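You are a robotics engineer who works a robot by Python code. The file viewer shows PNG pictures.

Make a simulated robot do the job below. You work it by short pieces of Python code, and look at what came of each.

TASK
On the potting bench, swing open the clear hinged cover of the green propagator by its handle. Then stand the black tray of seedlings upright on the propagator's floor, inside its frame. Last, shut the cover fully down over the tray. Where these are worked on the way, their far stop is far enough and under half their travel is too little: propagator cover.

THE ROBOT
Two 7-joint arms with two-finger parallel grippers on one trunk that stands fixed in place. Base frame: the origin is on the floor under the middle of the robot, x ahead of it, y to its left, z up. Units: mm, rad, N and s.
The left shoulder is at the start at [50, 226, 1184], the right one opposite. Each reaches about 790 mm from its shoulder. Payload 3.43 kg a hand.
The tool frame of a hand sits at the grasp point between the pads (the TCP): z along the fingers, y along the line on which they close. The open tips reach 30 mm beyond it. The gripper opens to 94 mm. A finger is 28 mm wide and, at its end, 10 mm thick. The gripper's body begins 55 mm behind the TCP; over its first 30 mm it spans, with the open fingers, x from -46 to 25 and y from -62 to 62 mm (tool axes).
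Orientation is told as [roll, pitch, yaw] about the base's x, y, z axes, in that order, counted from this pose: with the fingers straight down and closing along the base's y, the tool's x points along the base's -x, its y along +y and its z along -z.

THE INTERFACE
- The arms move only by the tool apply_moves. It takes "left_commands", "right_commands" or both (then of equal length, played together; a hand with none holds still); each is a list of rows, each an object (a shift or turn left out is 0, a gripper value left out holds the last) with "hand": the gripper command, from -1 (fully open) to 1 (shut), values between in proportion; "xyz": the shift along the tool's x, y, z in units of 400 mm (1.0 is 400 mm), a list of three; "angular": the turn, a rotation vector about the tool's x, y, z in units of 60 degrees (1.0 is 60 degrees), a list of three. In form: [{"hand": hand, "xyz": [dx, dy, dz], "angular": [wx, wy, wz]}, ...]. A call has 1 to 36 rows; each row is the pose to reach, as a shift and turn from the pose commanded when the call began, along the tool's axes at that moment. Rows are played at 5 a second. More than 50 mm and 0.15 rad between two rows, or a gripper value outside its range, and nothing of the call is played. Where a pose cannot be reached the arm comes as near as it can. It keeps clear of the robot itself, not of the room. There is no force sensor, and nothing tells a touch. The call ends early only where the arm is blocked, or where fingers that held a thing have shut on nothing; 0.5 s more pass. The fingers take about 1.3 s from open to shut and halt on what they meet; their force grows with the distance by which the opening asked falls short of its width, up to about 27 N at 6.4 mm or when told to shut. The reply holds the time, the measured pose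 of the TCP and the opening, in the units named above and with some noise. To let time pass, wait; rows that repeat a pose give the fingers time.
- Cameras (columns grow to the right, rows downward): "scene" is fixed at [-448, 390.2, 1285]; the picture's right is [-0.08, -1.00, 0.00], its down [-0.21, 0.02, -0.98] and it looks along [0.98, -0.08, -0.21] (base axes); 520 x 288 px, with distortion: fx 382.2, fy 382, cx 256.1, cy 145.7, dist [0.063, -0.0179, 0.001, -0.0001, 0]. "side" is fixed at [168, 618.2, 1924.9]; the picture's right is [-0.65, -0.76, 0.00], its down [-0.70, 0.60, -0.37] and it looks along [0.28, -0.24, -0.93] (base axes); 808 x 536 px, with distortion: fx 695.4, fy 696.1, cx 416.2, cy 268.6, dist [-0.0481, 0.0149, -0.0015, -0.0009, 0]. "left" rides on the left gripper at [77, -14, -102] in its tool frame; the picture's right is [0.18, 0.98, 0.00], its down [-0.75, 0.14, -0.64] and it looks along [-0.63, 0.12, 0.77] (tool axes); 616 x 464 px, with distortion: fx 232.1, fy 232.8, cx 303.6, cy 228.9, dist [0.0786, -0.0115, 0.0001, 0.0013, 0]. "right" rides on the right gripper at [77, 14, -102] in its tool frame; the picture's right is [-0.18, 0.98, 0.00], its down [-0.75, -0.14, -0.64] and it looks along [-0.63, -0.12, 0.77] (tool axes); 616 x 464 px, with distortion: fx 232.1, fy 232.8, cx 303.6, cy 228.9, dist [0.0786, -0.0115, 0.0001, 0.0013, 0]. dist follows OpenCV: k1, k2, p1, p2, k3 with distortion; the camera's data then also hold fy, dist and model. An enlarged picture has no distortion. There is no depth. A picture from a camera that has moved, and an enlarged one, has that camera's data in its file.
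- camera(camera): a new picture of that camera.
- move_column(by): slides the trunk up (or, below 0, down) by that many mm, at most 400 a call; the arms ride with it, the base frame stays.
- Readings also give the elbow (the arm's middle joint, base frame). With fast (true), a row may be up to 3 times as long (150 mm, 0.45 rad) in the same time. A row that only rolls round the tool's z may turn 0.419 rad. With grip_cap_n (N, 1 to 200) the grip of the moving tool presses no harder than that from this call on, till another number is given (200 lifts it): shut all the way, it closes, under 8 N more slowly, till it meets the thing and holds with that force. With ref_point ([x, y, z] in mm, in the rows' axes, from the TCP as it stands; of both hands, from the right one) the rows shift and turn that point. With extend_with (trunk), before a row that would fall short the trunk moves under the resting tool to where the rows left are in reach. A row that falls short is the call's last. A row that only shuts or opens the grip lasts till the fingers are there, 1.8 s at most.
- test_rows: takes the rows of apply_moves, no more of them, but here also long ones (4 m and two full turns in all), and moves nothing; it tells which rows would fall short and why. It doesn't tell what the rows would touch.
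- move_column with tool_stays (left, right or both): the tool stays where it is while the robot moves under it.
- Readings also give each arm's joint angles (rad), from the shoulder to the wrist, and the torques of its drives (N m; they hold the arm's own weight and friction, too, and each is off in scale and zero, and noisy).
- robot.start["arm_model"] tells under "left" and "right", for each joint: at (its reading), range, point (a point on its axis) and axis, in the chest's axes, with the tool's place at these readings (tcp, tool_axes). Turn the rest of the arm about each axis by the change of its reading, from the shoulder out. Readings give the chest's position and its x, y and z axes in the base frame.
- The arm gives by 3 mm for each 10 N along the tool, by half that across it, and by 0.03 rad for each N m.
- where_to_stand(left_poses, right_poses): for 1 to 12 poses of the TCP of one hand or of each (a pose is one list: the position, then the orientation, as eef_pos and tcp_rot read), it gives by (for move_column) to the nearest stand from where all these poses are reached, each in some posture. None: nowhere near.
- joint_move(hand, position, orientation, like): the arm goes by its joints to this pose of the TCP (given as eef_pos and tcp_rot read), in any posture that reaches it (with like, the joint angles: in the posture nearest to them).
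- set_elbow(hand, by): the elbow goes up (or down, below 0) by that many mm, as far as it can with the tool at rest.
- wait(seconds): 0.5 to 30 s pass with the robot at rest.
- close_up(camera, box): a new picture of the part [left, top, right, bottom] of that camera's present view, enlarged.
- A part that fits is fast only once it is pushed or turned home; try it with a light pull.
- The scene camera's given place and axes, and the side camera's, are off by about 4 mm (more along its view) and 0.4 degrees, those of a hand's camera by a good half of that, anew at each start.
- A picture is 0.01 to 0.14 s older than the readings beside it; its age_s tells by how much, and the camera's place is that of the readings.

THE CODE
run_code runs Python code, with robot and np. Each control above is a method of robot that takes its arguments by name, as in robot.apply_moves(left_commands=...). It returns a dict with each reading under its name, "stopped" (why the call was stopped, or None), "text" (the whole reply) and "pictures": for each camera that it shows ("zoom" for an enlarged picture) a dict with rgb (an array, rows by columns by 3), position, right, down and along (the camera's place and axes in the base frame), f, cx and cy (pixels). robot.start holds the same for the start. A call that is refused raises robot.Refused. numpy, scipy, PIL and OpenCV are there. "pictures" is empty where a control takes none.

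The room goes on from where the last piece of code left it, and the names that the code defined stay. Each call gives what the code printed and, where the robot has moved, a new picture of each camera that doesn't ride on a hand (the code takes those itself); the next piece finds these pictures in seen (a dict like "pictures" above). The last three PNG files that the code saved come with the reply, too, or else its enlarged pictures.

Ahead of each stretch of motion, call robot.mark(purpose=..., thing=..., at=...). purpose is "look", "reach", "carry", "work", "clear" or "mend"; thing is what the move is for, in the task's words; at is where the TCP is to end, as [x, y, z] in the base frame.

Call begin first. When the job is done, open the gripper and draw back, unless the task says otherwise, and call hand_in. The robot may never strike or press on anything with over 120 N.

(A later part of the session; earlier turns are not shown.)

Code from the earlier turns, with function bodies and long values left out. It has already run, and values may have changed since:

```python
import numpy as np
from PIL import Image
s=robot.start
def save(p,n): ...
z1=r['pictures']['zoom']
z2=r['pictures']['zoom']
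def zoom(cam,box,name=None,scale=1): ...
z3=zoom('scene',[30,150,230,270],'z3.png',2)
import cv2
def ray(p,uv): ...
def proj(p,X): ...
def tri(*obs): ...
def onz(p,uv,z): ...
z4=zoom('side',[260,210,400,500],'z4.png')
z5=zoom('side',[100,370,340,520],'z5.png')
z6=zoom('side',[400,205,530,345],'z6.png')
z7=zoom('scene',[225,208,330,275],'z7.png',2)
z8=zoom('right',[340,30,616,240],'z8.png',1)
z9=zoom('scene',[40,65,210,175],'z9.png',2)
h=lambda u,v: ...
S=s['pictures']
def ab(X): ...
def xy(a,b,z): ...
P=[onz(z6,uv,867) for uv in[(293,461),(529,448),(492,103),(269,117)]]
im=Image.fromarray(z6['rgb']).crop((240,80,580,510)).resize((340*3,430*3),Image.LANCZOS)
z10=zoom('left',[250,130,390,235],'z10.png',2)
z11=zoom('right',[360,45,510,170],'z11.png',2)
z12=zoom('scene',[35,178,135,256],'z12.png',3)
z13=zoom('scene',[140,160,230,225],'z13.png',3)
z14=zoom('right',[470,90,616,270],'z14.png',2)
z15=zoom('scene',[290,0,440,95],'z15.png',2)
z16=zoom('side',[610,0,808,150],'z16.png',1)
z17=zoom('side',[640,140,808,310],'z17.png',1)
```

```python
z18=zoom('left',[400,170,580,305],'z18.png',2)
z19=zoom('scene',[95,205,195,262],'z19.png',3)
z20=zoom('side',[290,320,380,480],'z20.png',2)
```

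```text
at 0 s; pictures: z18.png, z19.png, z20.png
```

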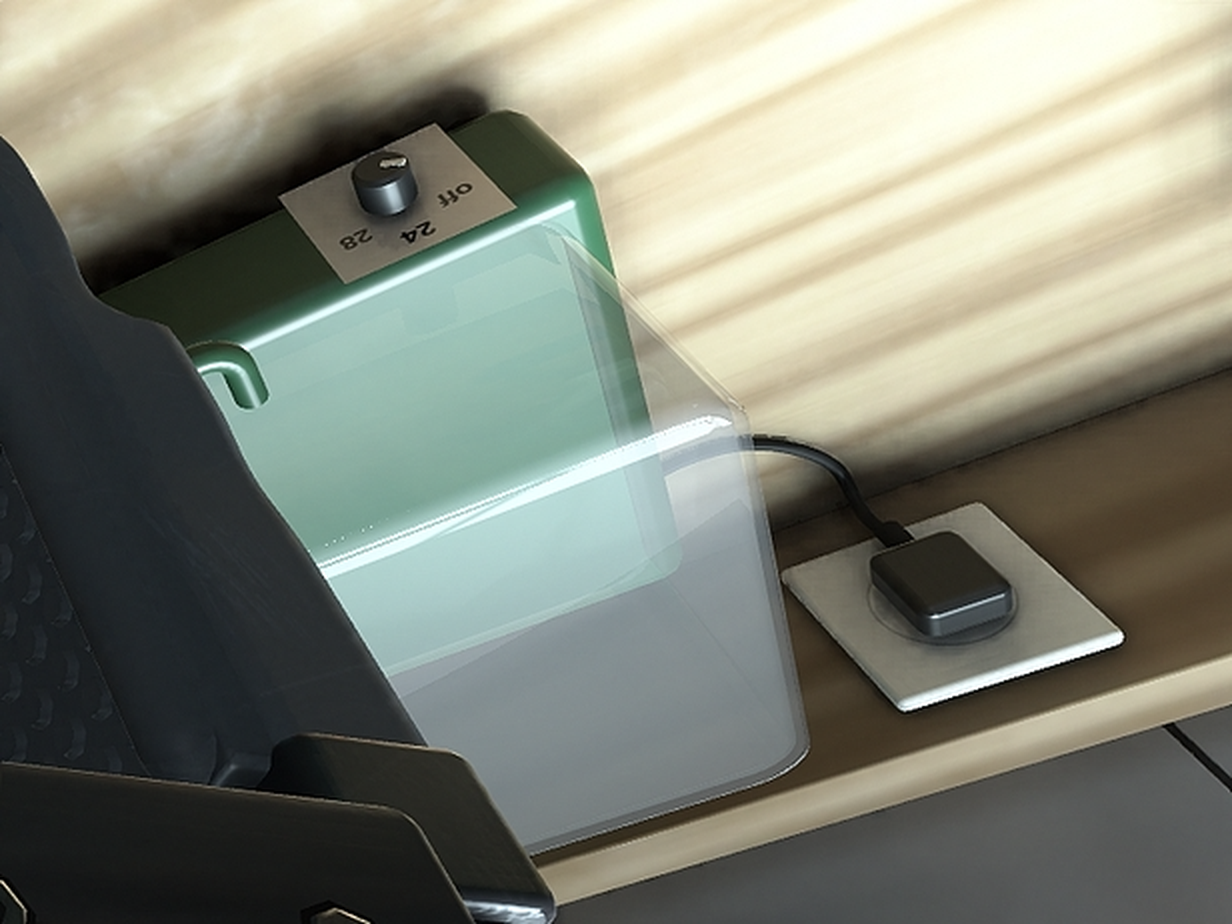

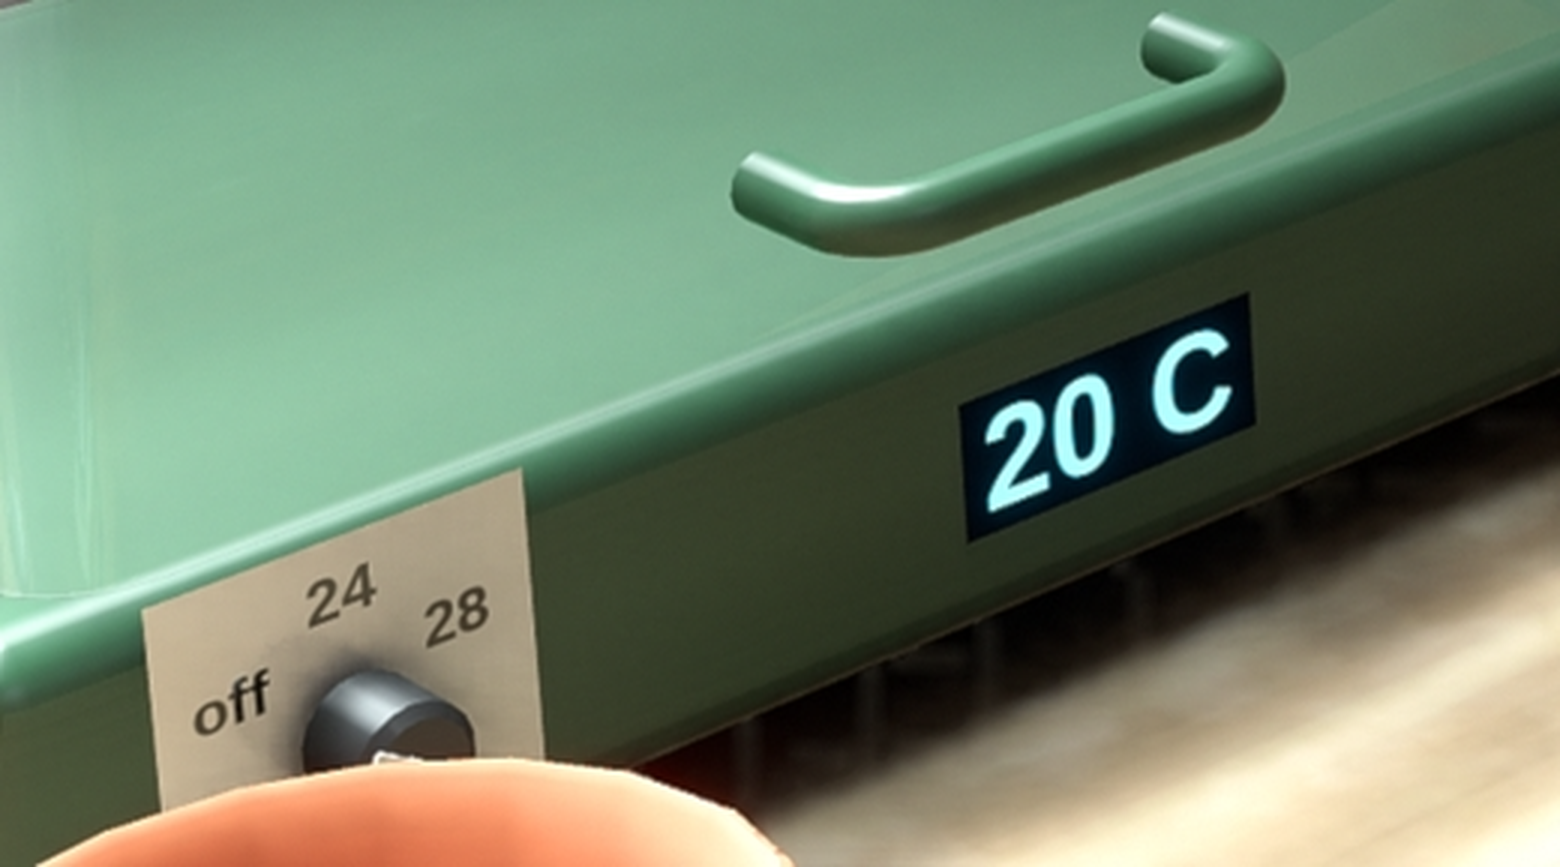

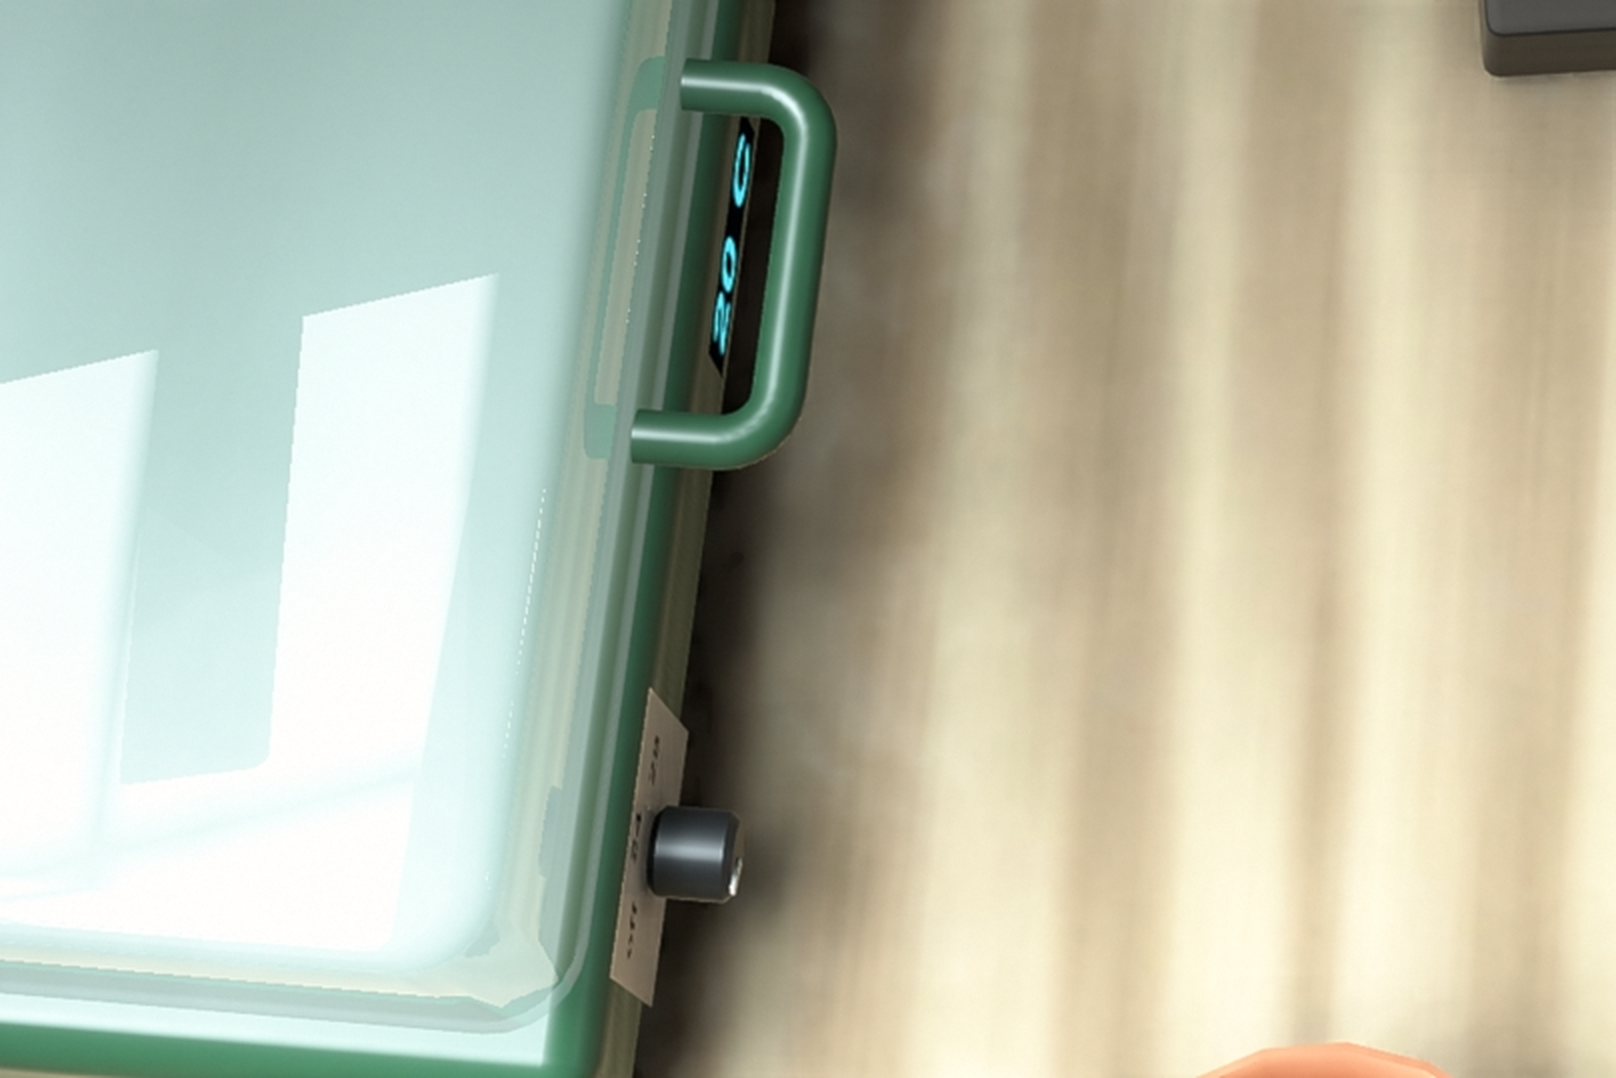

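```python
from scipy.optimize import least_squares
from scipy.spatial.transform import Rotation as Ro, Slerp
h3=lambda u,v:((u+.5)/3-.5,(v+.5)/3-.5)
for z in (z1,z3,z7,z9,z12,z13,z15,z19): z['cam']='scene'
for z in (z2,z4,z5,z6,z16,z17,z20): z['cam']='side'
for z in (z8,z11,z14): z['cam']='right'
for z in (z10,z18): z['cam']='left'
for k in S: S[k]['cam']=k
c1=lambda u,v:(240+(u+.5)/3-.5,80+(v+.5)/3-.5)
OBS={
't_nl':[(z6,c1(163,1143)),(z7,h(149,310)),(z11,h(964,306)),(z10,h(888,529))],
't_nr':[(z6,c1(868,1102)),(z7,h(452,402)),(z11,h(680,93)),(z10,h(689,310))],
't_fr':[(z6,c1(760,70)),(z7,h(714,182)),(z11,h(242,711)),(z10,h(296,631))],
't_fl':[(z6,c1(85,108)),(z7,h(440,113)),(z11,h(503,855)),(z10,h(505,811))],
'b_nr':[(z6,c1(848,1178)),(z7,h(452,524)),(z11,h(609,78)),(z10,h(678,258))],
'b_nl':[(z6,c1(158,1217)),(z7,h(150,431)),(z10,h(873,470))],
'bench':[(z6,(553,41)),(z7,h(886,270)),(z11,h(15,752)),(z10,h(123,579))],
'lab_tl':[(z19,h3(142,609)),(z20,h(610,978)),(z18,h(516,207))],
'lab_tr':[(z19,h3(521,468)),(z20,h(650,687)),(z18,h(345,283))],
'lab_bl':[(z20,h(651,1006)),(z18,h(436,123))],
'lab_br':[(z20,h(688,731)),(z18,h(278,196))],
'd_tl':[(z19,h3(959,406)),(z14,h(1110,47)),(z20,h(709,352))],
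'd_bl':[(z19,h3(968,544)),(z14,h(1048,32)),(z20,h(721,372))],
'd_tr':[(z19,h3(1249,292)),(z14,h(920,193))],
'd_br':[(z19,h3(1255,424)),(z14,h(871,172)),(z20,h(753,132))],
'h_L':[(z19,h3(748,183)),(z20,h(633,435)),(z18,h(253,400))],
'h_R':[(z19,h3(1157,42)),(z20,h(683,84)),(z14,h(1069,222))],
'sw':[(z13,h3(1201,802)),(z14,h(546,380)),(z4,(444,113))],
}
cams=['scene','side','left','right']; CORR={c:np.zeros(6) for c in cams}
def corr(p,c=None):
    c=CORR[p['cam']] if c is None else c
    R=np.stack([p['right'],p['down'],p['along']],1)
    R2=R@Ro.from_rotvec(c[3:]).as_matrix()
    q=dict(p); q['position']=p['position']+R@c[:3]; q['right'],q['down'],q['along']=R2.T
    return q
def bundle():
    names=list(OBS); X0=np.array([tri(*OBS[n])[0] for n in names])
    def res(x):
        C=dict(zip(cams,x[:24].reshape(4,6))); X=x[24:].reshape(-1,3); r=[]
        for c in cams:
            k=1 if c in('scene','side') else .55
            r+=list(C[c][:3]/(np.array([2.5,2.5,4])*k))+list(C[c][3:]/(np.radians(.28)*k))
        for n,P in zip(names,X):
            for p,uv in OBS[n]:
                q=corr(p,C[p['cam']]); d=(P-q['position'])@q['along']
                r+=list((proj(q,P)-uv)*d/p['f']/0.5)
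        return np.array(r)
    o=least_squares(res,np.r_[np.zeros(24),X0.ravel()],x_scale='jac')
    for c,v in zip(cams,o.x[:24].reshape(4,6)): CORR[c]=v; print(c,v[:3].round(1),np.degrees(v[3:]).round(2))
    print('rms',np.sqrt(np.mean(o.fun[24:]**2))*.5)
    PT=dict(zip(names,o.x[24:].reshape(-1,3)))
    for n in names: print(n,PT[n].round(1),ab(PT[n]))
    return PT
PT=bundle()
T=lambda *o: (lambda r:(ab(r[0]),r[1]))(tri(*[(corr(p),uv) for p,uv in o]))
Z=lambda p,uv,z: ab(onz(corr(p),uv,z))
print('lamp near front top',T((z2,(171,405)),(z9,h(181,86))))
print('lamp near back top',T((z2,(114,398)),(z9,h(129,79))))
print('lamp far front top',T((z2,(252,39)),(z9,h(848,58))))
print('lamp far front bot',T((z2,(258,49)),(z9,h(848,90))))
print('cover top FL',T((z4,(325,468)),(z3,h(332,232))))
print('cover top FR',T((z4,(378,48)),(z3,h(858,88))))
print('cover top BL',T((z5,(55,275)),(z3,h(127,143)),(z18,h(803,760))))
zh=(PT['h_L'][2]+PT['h_R'][2])/2
print('bar',Z(z20,h(808,160),zh),Z(z20,h(780,370),zh),'dia',Z(z20,h(770,260),zh),Z(z20,h(820,266),zh))
```

```text
scene [-2.6  1.6  2.1] [-0.36 -0.02  0.07]
side [-1.1 -0.5  5.5] [ 0.14 -0.28 -0.34]
left [-0.1  0.3 -3.2] [-0.03  0.05 -0.01]
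right [-0.6 -0.1  0. ] [-0.03 -0.   -0.01]
rms 0.34402831732378647
t_nl [405.4 378.6 856.8] [554.4 -19.  856.8]
t_nr [346.9 301.2 858. ] [458.3 -32.3 858. ]
t_fr [473.1 206.8 858.6] [ 480.8 -188.3  858.6]
t_fl [532.1 284.4 857.4] [ 577.4 -175.1  857.4]
b_nr [346.9 300.4 822.5] [457.7 -32.8 822.5]
b_nl [405.4 378.8 820.6] [554.5 -18.8 820.6]
bench [489.7 149.1 819.5] [ 451.7 -240.8  819.5]
lab_tl [360.6 668.7 889.1] [727.9 217.9 889.1]
lab_tr [404.3 625.2 889.2] [727.9 156.2 889.2]
lab_bl [360.6 668.9 827.7] [728.  218.  827.7]
lab_br [404.4 625.3 827.1] [728.1 156.2 827.1]
d_tl [460.5 569.3 871.5] [728.2  76.9 871.5]
d_bl [461.1 569.2 846.8] [728.6  76.4 846.8]
d_tr [503.  527.3 871.4] [728.5  17.2 871.4]
d_br [503.1 527.6 846.8] [728.8  17.3 846.8]
h_L [443.7 596.  918.8] [735.2 107.7 918.8]
h_R [500.2 539.4 918.1] [735.1  27.7 918.1]
sw [569.9 425.2 849.2] [ 703.6 -102.3  849.2]
lamp near front top (array([ 834.1,  226.8, 1243.3]), [1.7, 1.7])
lamp near back top (array([ 882.4,  226.5, 1244.8]), [0.5, 0.5])
lamp far front top (array([ 837.3, -131.9, 1244.7]), [1.0, 1.0])
lamp far front bot (array([ 836.4, -131.1, 1227.6]), [0.3, 0.3])
cover top FL (array([733.7, 228.3, 999.9]), [0.7, 0.7])
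cover top FR (array([743.3, -92.3, 996.9]), [3.1, 3.1])
cover top BL (array([962.9, 226.7, 995.7]), [1.1, 2.2, 1.6])
bar [704.4  42.7 918.4] [704.5  90.4 918.4] dia [709.9  66.1 918.4] [698.7  66.5 918.4]
at 0 s; pictures: none, as the robot has not moved
```

```python
R0=np.diag([-1.,1,-1])
def Rof(rpy): return Ro.from_euler('xyz',rpy).as_matrix()@R0
def rpyof(R): return Ro.from_matrix(R@R0.T).as_euler('xyz')
def boxedges(lo,hi):
    c=np.array([[x,y,z] for x in(lo[0],hi[0]) for y in(lo[1],hi[1]) for z in(lo[2],hi[2])],float)
    return [(c[i],c[j]) for i in range(8) for j in range(i+1,8) if bin(i^j).count('1')==1]
def draw(p,edges,name,scale=2,col=(255,0,0)):
    q=corr(p); im=np.array(Image.fromarray(p['rgb']).resize((p['rgb'].shape[1]*scale,p['rgb'].shape[0]*scale),Image.LANCZOS))
    for A,B in edges:
        pts=[A+(B-A)*t for t in np.linspace(0,1,12)]
        pts=[(proj(q,P)+.5)*scale-.5 for P in pts if (P-q['position'])@q['along']>0.4*np.linalg.norm(P-q['position'])]
        if len(pts)>1: cv2.polylines(im,[np.round(np.array(pts)*16).astype(np.int32)],False,col,1,cv2.LINE_AA,4)
    Image.fromarray(im).save(name)
def gedges(pos,R,w):
    E=boxedges((-14,w/2,-45),(14,w/2+10,30))+boxedges((-14,-w/2-10,-45),(14,-w/2,30))+boxedges((-46,-62,-85),(25,62,-55))
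    return [(pos+R@A,pos+R@B) for A,B in E]
E=gedges(np.array(s['left_eef_pos']),Rof(s['left_tcp_rot']),94)+gedges(np.array(s['right_eef_pos']),Rof(s['right_tcp_rot']),94)
draw(z15,E,'o1.png',3); draw(z16,E,'o2.png',2)
bb=lambda lo,hi:[(xy(*A),xy(*B)) for A,B in boxedges(lo,hi)]
E2=bb((728.5,-148,826),(985,245,891))+bb((736,-97,891),(970,232,999))+bb((835,-132,1227),(884,227,1244))
draw(z2,E2,'o3.png',2)
```

```text
at 0 s; pictures: o1.png, o2.png, o3.png
```

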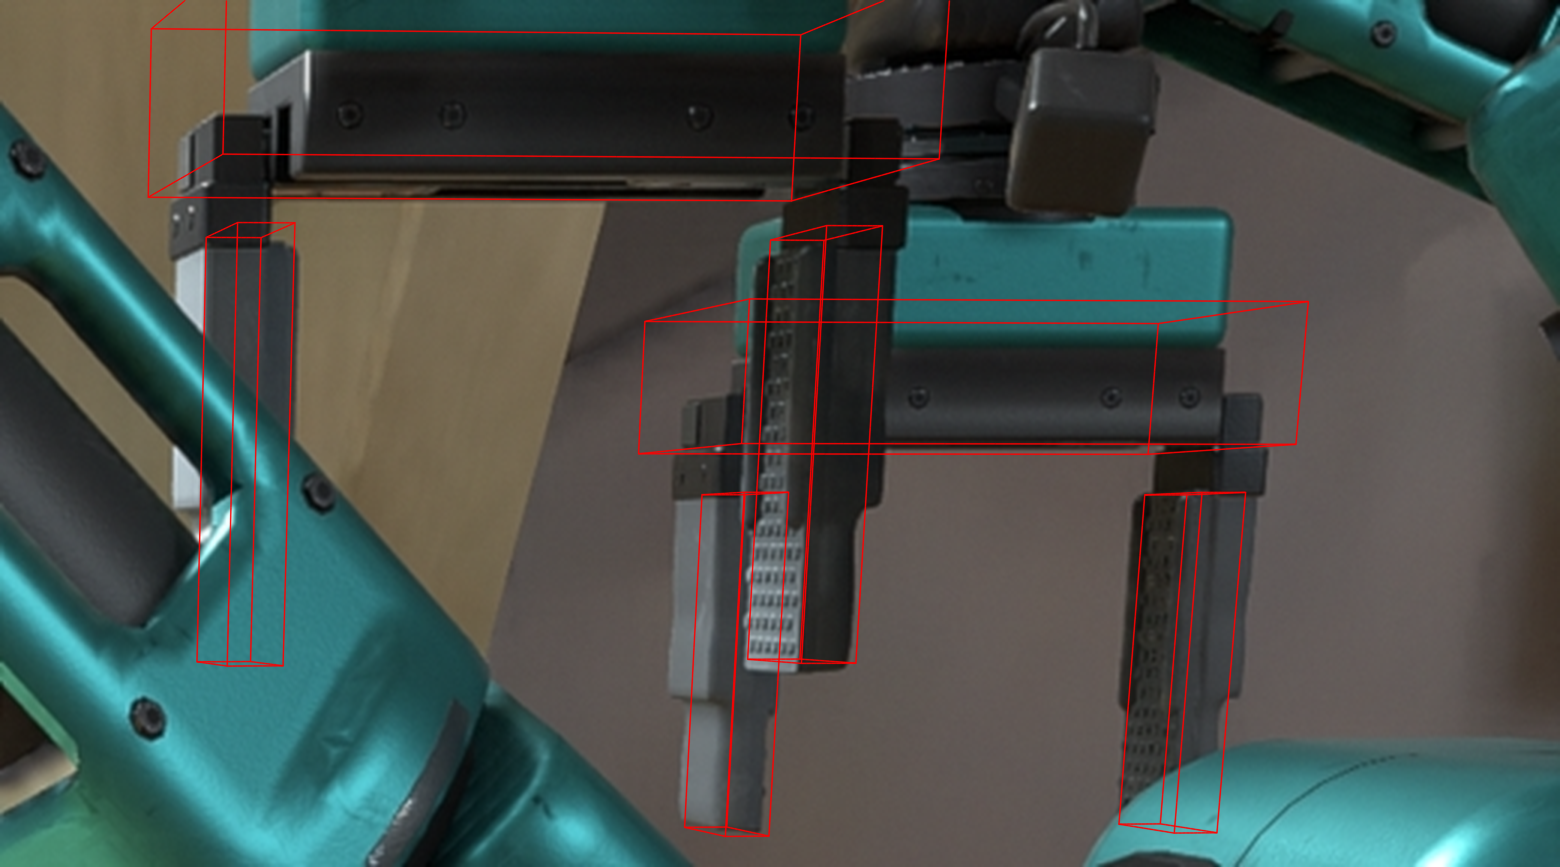

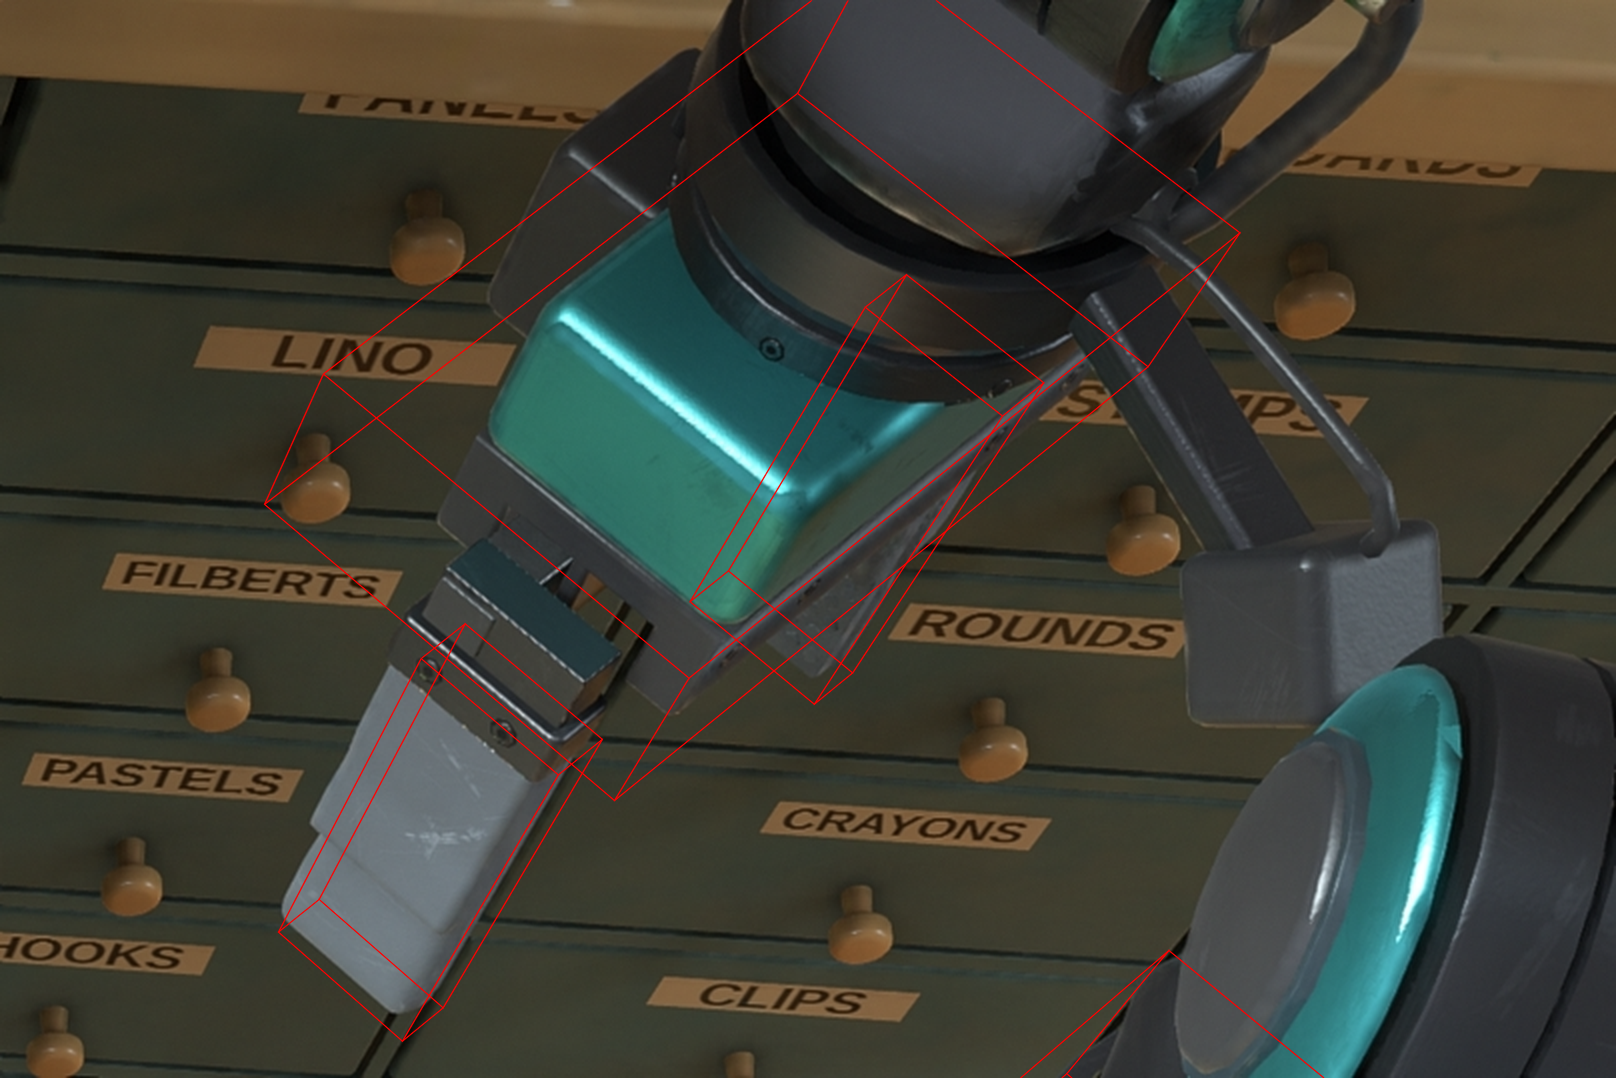

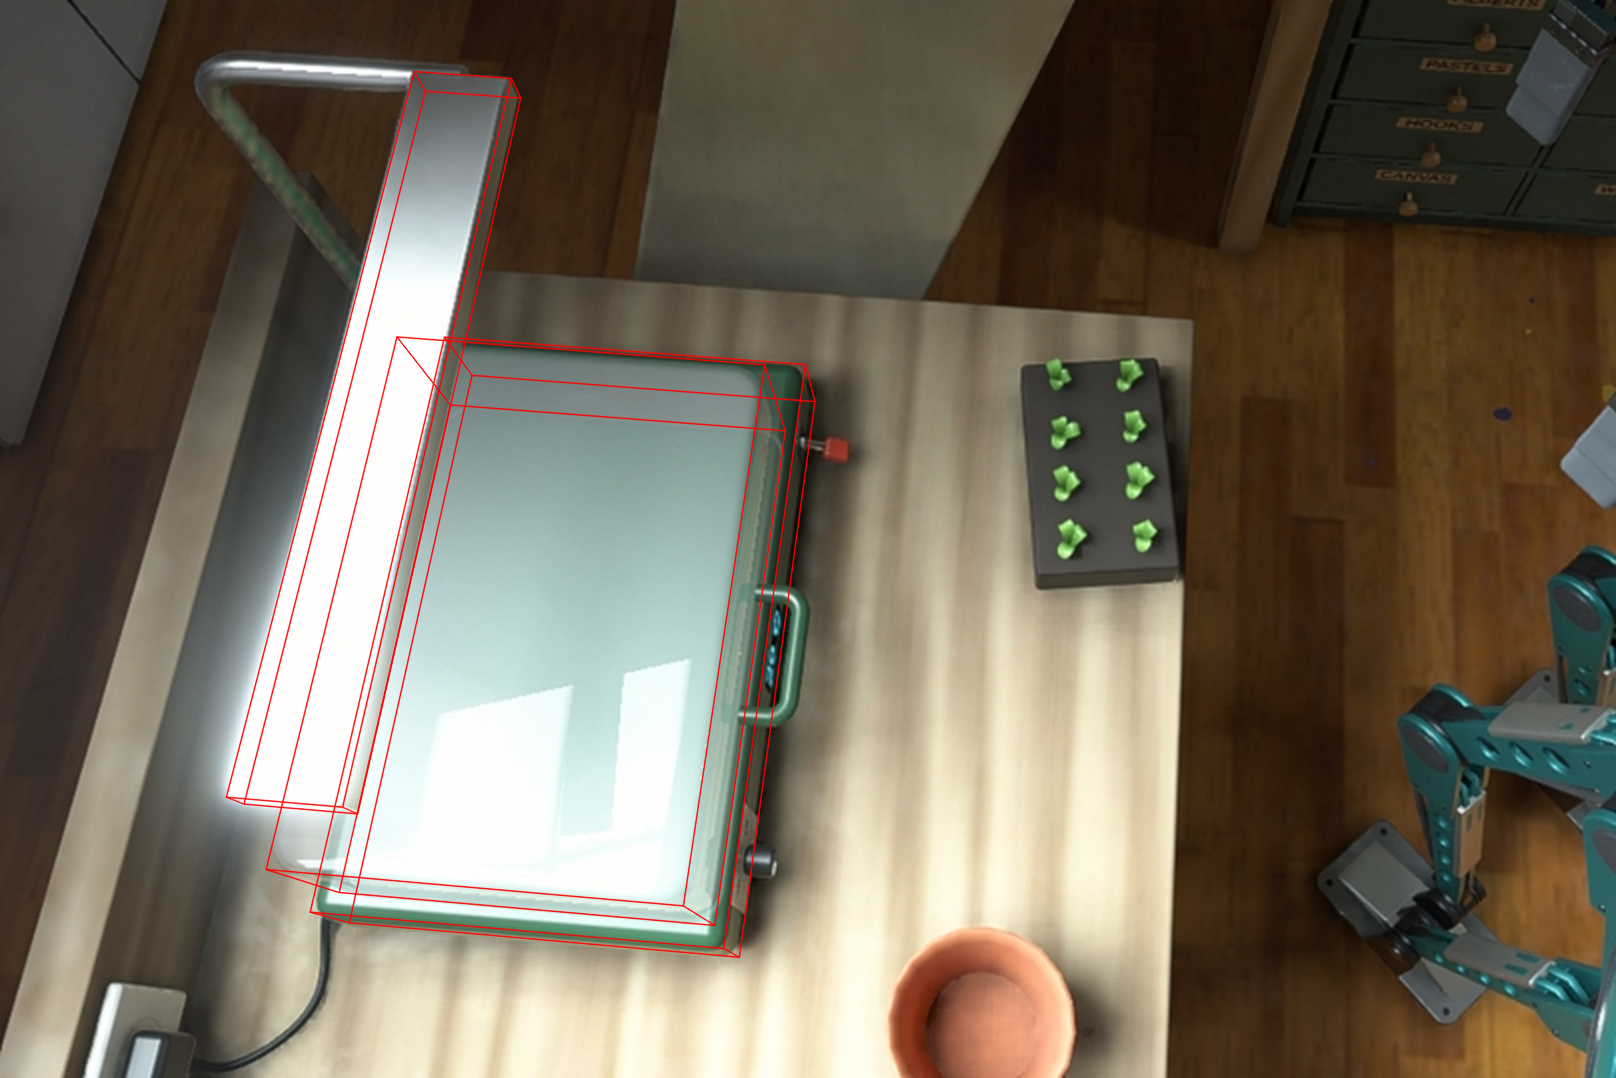

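```python
print('bench edge',[Z(z2,uv,820) for uv in[(596,161),(591,300),(584,530)]])
print('bench edge z6',[Z(z6,uv,820) for uv in[(553,45),(545,270),(537,535)]])
for zz in(900,920,940): print('pot rim',zz,[Z(z2,uv,zz) for uv in[(445,510),(537,510),(491,464)]],[Z(z1,uv,zz) for uv in[(114,272),(194,262),(160,248)]])
print('upstand',T((z2,(154,88)),(z9,h(760,480))),T((z2,(128,86)),(z9,h(725,473))))
print('leaf',T((z7,h(256,207)),(z6,c1(298,888))),T((z7,h(477,69)),(z6,c1(238,83))))
E2=bb((728.5,-149,826),(985,243,891))+bb((735,-97,891),(976,232,999))+bb((835,-132,1227),(884,227,1244))
draw(z3,E2,'o1.png',3); draw(z18,E2,'o2.png',2); draw(z14,E2,'o3.png',2)
```

```text
bench edge [array([ 452.6, -238.5,  820. ]), array([451.6, -19.7, 820. ]), array([448.5, 284.3, 820. ])]
bench edge z6 [array([ 451.4, -238.4,  820. ]), array([ 450.9, -127.5,  820. ]), array([449.7,  -6.1, 820. ])]
pot rim 900 [array([622. , 278.2, 900. ]), array([513. , 269.1, 900. ]), array([572. , 221.3, 900. ])] [array([624. , 310.3, 900. ]), array([559.3, 218.4, 900. ]), array([637.9, 228.6, 900. ])]
pot rim 920 [array([620.7, 279. , 920. ]), array([513.9, 270. , 920. ]), array([571.7, 223.1, 920. ])] [array([589.4, 325.1, 920. ]), array([528.1, 237.9, 920. ]), array([602.6, 247.6, 920. ])]
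pot rim 940 [array([619.4, 279.7, 940. ]), array([514.7, 270.9, 940. ]), array([571.4, 224.9, 940. ])] [array([554.8, 339.8, 940. ]), array([497. , 257.5, 940. ]), array([567.4, 266.7, 940. ])]
upstand (array([1080.2, -238.8,  947.4]), [2.5, 2.5]) (array([1118. , -238.4,  946.8]), [1.5, 1.5])
leaf (array([539.7, -48.3, 882.2]), [0.5, 0.5]) (array([ 556.5, -169.6,  880.2]), [0.6, 0.6])
at 0 s; pictures: o1.png, o2.png, o3.png
```

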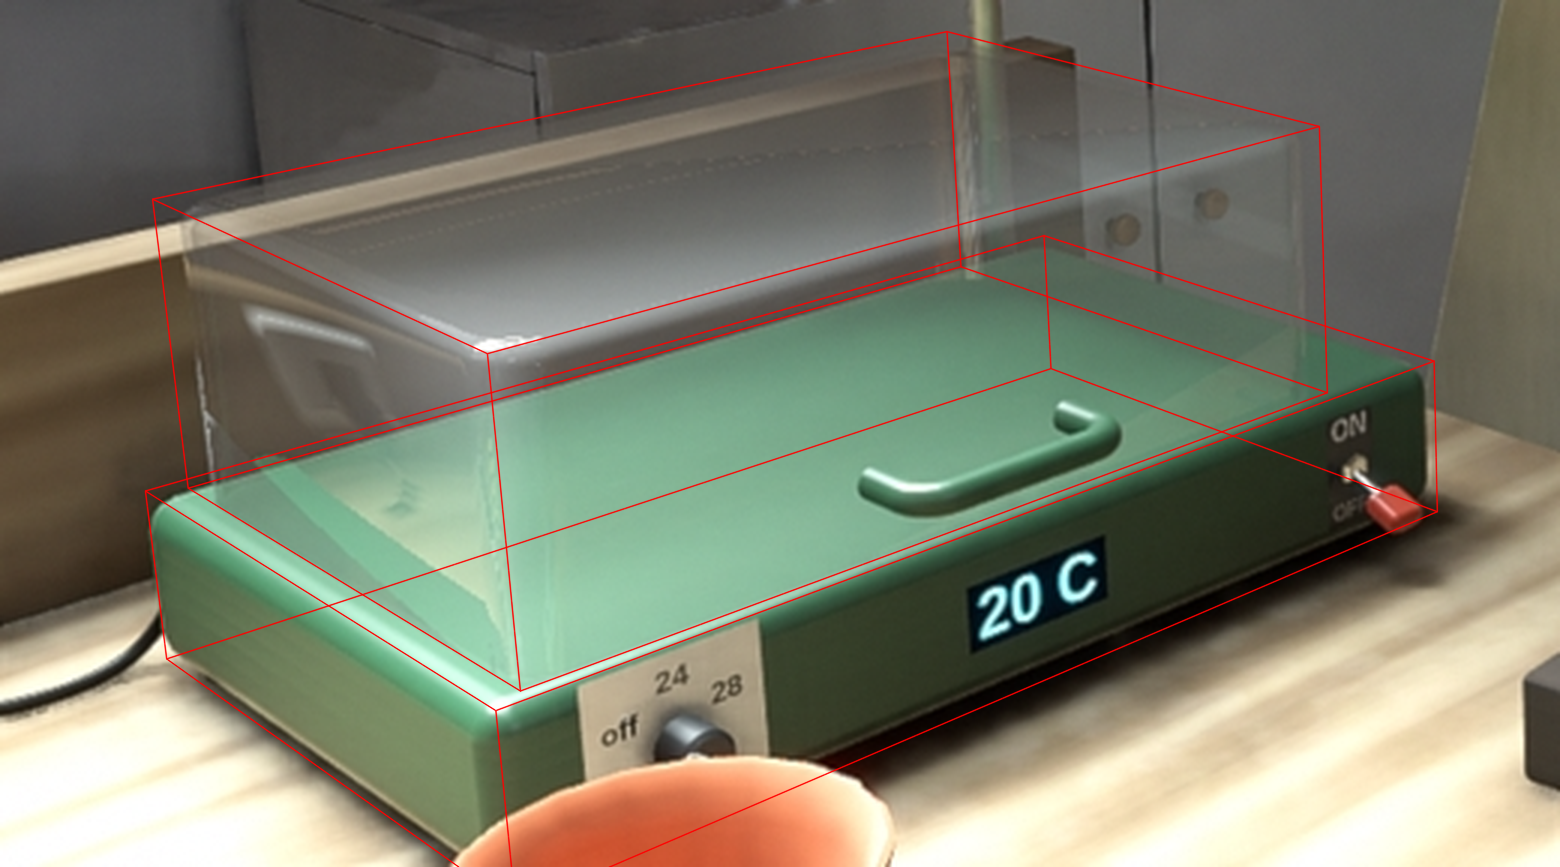

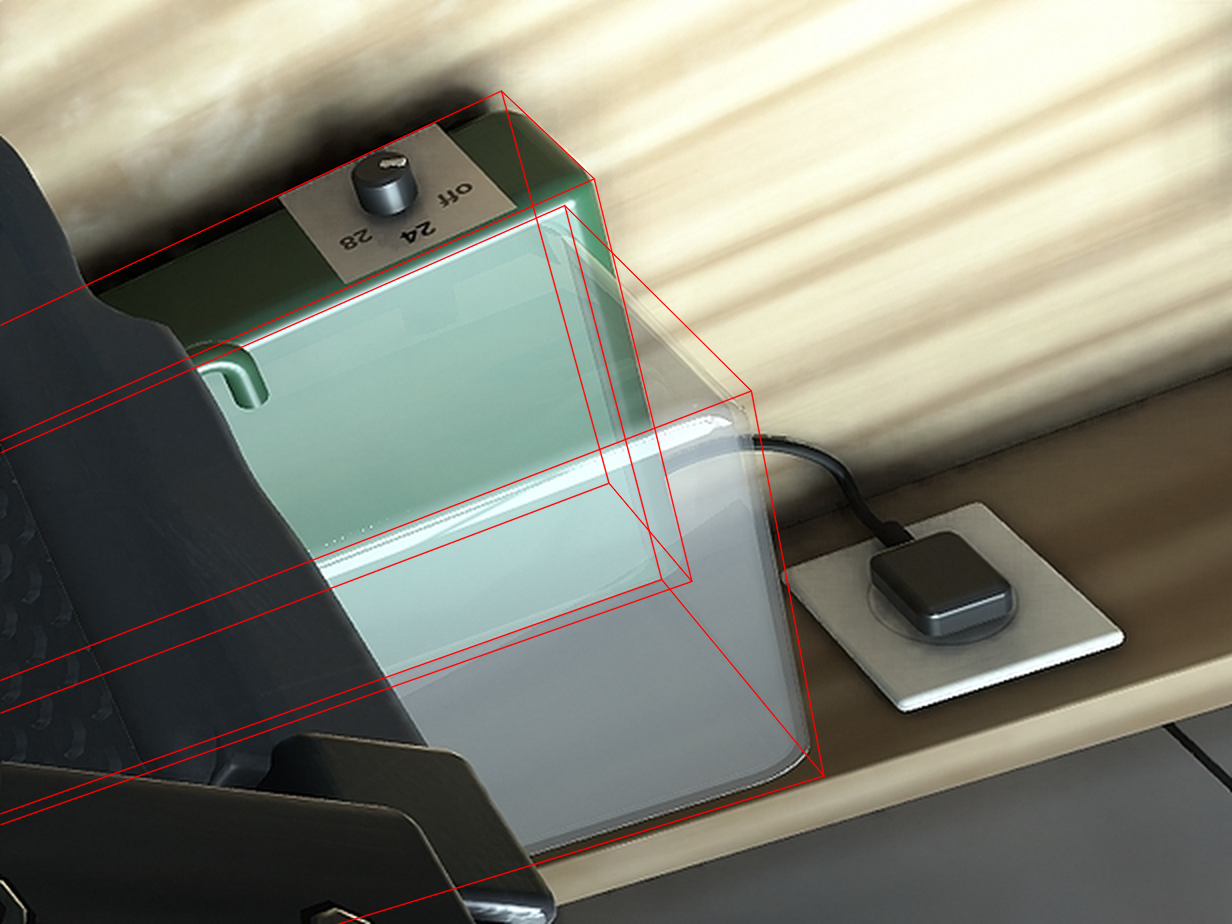

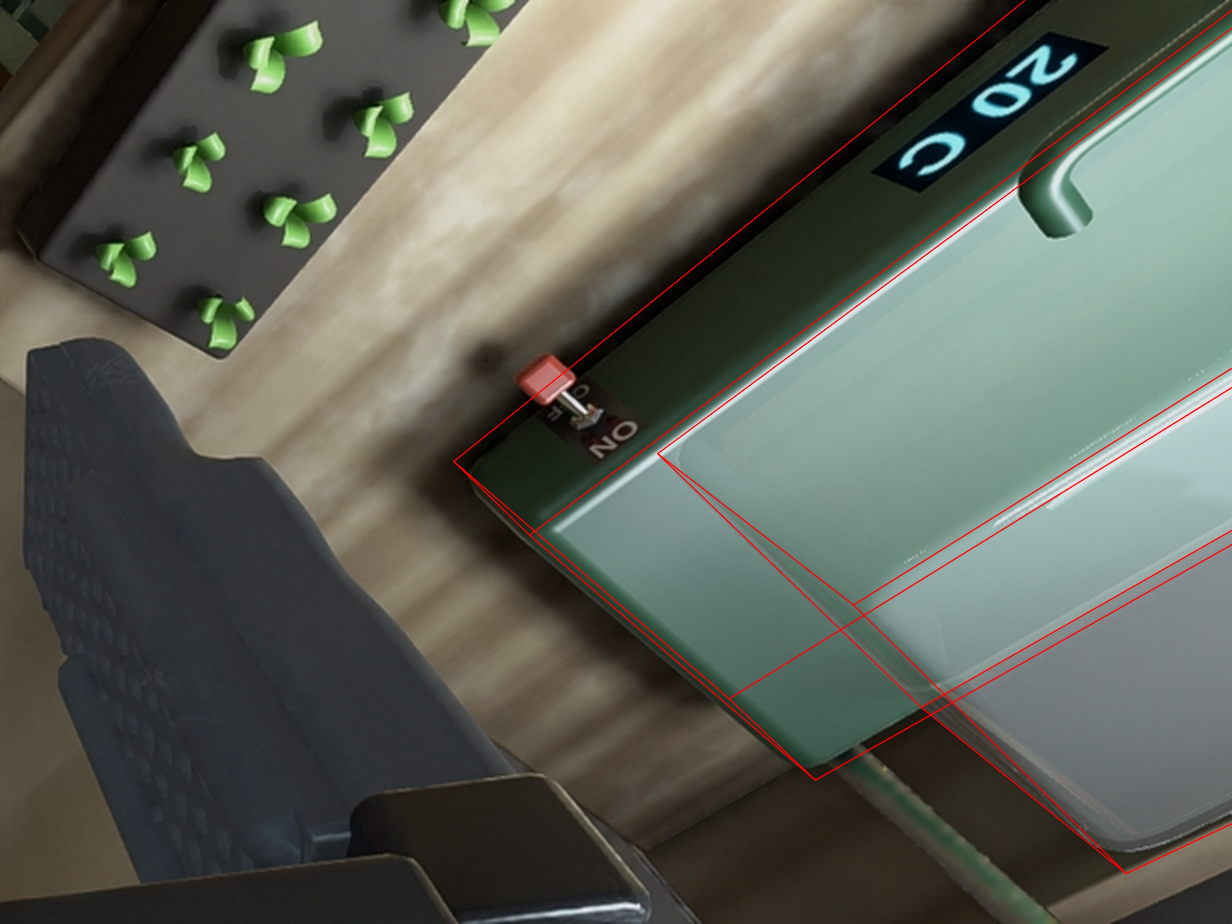

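```python
A_=np.array([1,1,0])/2**.5; B_=np.array([-1,1,0])/2**.5; Z_=np.array([0,0,1.])
def Rt(phi,roll=0,yaw=0):
    # fingers along +a pitched down by phi; roll 0: tool x=+b (camera on the left)
    f=np.radians(phi); z=np.cos(f)*A_-np.sin(f)*Z_; x=B_; y=np.cross(z,x)
    return Ro.from_euler('z',yaw,degrees=True).as_matrix()@np.stack([x,y,z],1)@Ro.from_euler('z',roll,degrees=True).as_matrix()
cmd={'p':np.array([190.2,210.4,1295.4]),'R':R0.copy(),'w':94.}
def rows(poses,c=None):
    c=c or cmd; out=[]
    for p,R,w in poses:
        d={'xyz':[float(v) for v in c['R'].T@(p-c['p'])/400],'angular':[float(v) for v in Ro.from_matrix(c['R'].T@R).as_rotvec()/np.radians(60)]}
        if w is not None: d['hand']=float(np.clip(1-2*w/94,-1,1))
        out.append(d)
    return out
HINGE=np.array([975.,890.]); BAR=np.array([704.4,918.4]); HB=67.7
def barat(th):
    t=np.radians(th); v=BAR-HINGE
    return HINGE+np.array([v[0]*np.cos(t)+v[1]*np.sin(t),-v[0]*np.sin(t)+v[1]*np.cos(t)])
def hpose(th,phi,roll=0,back=12):
    a,z=barat(th); R=Rt(phi,roll); return xy(a,HB,z)-back*R[:,2],R
M=s['arm_model']['left']
def fk(q,chest=np.array([0,0,1184.4])):
    R=np.eye(3);t=np.zeros(3);pts=[]
    for i in range(7):
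        p=np.array(M['point'][i]);Ri=Ro.from_rotvec(np.array(M['axis'][i])*(q[i]-M['at'][i])).as_matrix()
        pts.append(R@p+t+chest); t=R@(p-Ri@p)+t; R=R@Ri
    return R@np.array(M['tcp'])+t+chest,R@np.array(M['tool_axes']).T,pts
rng=np.array(M['range'])
def ik(p,R,q0):
    def f(q):
        P,Q,_=fk(q); return np.r_[P-p,200*Ro.from_matrix(Q@R.T).as_rotvec(),2*(q-q0),.3*(q-rng.mean(1))]
    o=least_squares(f,np.clip(q0,rng[:,0]+.021,rng[:,1]-.021),bounds=(rng[:,0]+.02,rng[:,1]-.02)); return o.x,np.linalg.norm(o.fun[:6])
print(Rt(90,-90).round(2),Rt(90,90).round(2))
for roll in (0,180):
    K=[('pre',hpose(0,15,roll,70)),('grasp',hpose(0,15,roll)),('40',hpose(40,5,roll)),('78',hpose(78,-5,roll)),('back',hpose(78,-5,roll,150)),
       ('above',(xy(600,-95,950),Rt(90,-90))),('hook',(xy(600,-95,856),Rt(90,-90))),('drag',(xy(534,-100,856),Rt(90,-90))),('up',(xy(540,-100,940),Rt(85,-90))),
       ('mid',(xy(400,-100,920),Rt(45,-45 if roll==0 else -135))),('prepinch',(xy(370,-100,838),Rt(0,roll))),('pinch',(xy(412,-100,838),Rt(0,roll))),('lift',(xy(440,-80,930),Rt(0,roll))),('place',(xy(697,68,908),Rt(0,roll)))]
    q=np.array(s['left_joint angles']); p0,Q0=cmd['p'],cmd['R']
    for n,(p,R) in K:
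        sl=Slerp([0,1],Ro.from_matrix([Q0,R]))
        for t in np.linspace(0,1,7)[1:]: q,e=ik(p0+(p-p0)*t,sl(t).as_matrix(),q)
        p0,Q0=p,R
        print(roll,n,q.round(2),round(e,1),'elbow',ab(fk(q)[2][3]))
    print(robot.test_rows(left_commands=rows([(p,R,None) for n,(p,R) in K]))['text'])
```

```text
[[-0.71 -0.71  0.  ]
 [-0.71  0.71  0.  ]
 [-0.    0.   -1.  ]] [[ 0.71  0.71  0.  ]
 [ 0.71 -0.71  0.  ]
 [ 0.    0.   -1.  ]]
0 pre [-1.11  2.55 -0.13  2.09 -2.84  1.47 -1.68] 16.9 elbow [ 481.4   81.9 1278.3]
0 grasp [-1.13  2.55 -0.15  1.89 -2.84  1.26 -1.71] 19.5 elbow [ 483.    80.7 1272.5]
0 40 [-0.72  2.55 -0.3   1.79 -2.84  1.05 -1.92] 18.6 elbow [ 445.4  121.7 1357.4]
0 78 [-1.13  2.55 -0.31  0.88 -2.84  0.61 -1.78] 9.2 elbow [ 483.5   83.9 1272.5]
0 back [-0.68  2.55 -0.28  1.7  -2.84  1.11 -1.97] 24.9 elbow [ 439.8  127.  1365.2]
0 above [-1.02  2.36  0.52  1.51 -1.07  1.02 -1.98] 0.0 elbow [ 481.6  131.5 1286.6]
0 hook [-1.13  2.55  0.25  1.48 -0.82  0.64 -2.11] 11.3 elbow [ 481.1   73.3 1274.8]
0 drag [-1.12  2.55  0.32  1.68 -1.08  0.63 -1.78] 0.0 elbow [ 479.9   72.8 1278.4]
0 up [-0.85  2.55  0.27  1.81 -1.09  0.73 -1.72] 0.0 elbow [ 456.6   97.3 1337.6]
0 mid [-1.13  2.55  0.67  2.44 -2.25  1.44 -1.23] 41.9 elbow [ 478.3   67.4 1279.9]
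0 prepinch [-1.13  2.55  0.38  2.49 -2.71  1.57 -1.93] 196.1 elbow [ 480.3   71.1 1276.2]
0 pinch [-1.13  2.55  0.33  2.45 -2.77  1.57 -1.92] 178.8 elbow [ 480.6   71.9 1275.6]
0 lift [-1.13  2.55  0.41  2.49 -2.72  1.87 -1.95] 111.3 elbow [ 480.1   70.8 1276.4]
0 place [-1.13  2.55 -0.15  1.9  -2.84  1.38 -1.69] 56.8 elbow [ 483.    80.7 1272.5]
left hand would fall short: row 1, 2, 3, 4, 5, 7, 10, 11, 12, 13, 14 (row 1: joint 4 at its end (1 is at the shoulder); short by 309.0 mm and 0.925 rad; another posture of the arm reaches the last pose; with extend_with the robot looks for a place from which the rows are in reach)
180 pre [ 2.67  2.55 -2.55  2.14 -2.84  0.86 -0.96] 76.5 elbow [253.7 319.7 958.6]
180 grasp [ 2.78  2.55 -2.55  1.97 -2.84  0.75 -1.05] 79.2 elbow [271.5 302.  949.4]
180 40 [ 2.95  2.24 -2.55  1.9  -2.84  0.78 -0.93] 67.5 elbow [ 354.9  310.5 1004.5]
180 78 [ 1.97  0.93 -2.55  0.81 -2.84  0.58  0.43] 33.9 elbow [ 491.3  161.2 1243. ]
180 back [ 2.46  1.37 -2.55  1.68 -2.84  1.04  0.02] 58.8 elbow [ 445.3  291.1 1230.3]
180 above [ 1.95  0.92 -2.29  1.51 -1.3   1.19 -1.91] 0.0 elbow [ 491.3  157.9 1245.1]
180 hook [ 1.67  0.89 -2.2   1.41 -1.4   1.04 -1.9 ] 0.0 elbow [ 498.8  139.5 1193. ]
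180 drag [ 1.65  0.94 -2.14  1.68 -1.58  1.06 -1.63] 0.0 elbow [ 497.7  155.2 1188.7]
180 up [ 1.76  1.03 -2.    1.81 -1.63  1.29 -1.58] 0.0 elbow [ 492.8  182.1 1208.6]
180 mid [ 1.41  0.66 -1.97  2.35 -2.46  1.98  0.16] 0.0 elbow [ 490.9   71.5 1136.3]
180 prepinch [ 1.44 -0.07 -2.55  1.86 -2.12  1.99  1.57] 71.5 elbow [ 382.6 -109.  1128.9]
180 pinch [ 1.4   0.1  -2.55  1.81 -2.38  1.99  1.42] 64.3 elbow [ 418.3  -70.7 1115.2]
180 lift [ 1.75  0.16 -2.55  2.15 -2.19  1.99  1.46] 64.3 elbow [ 432.6  -62.3 1221.9]
180 place [ 1.56  0.86 -2.55  1.59 -2.84  1.66  0.99] 81.0 elbow [ 498.6  135.1 1166.4]
left hand would fall short: row 1, 2, 3, 4, 5, 6, 11, 12, 13, 14 (row 1: joint 4 at its end (1 is at the shoulder); short by 358.0 mm and 1.798 rad; another posture of the arm reaches the last pose; with extend_with the robot looks for a place from which the rows are in reach)
at 0 s; pictures: scene, side
```

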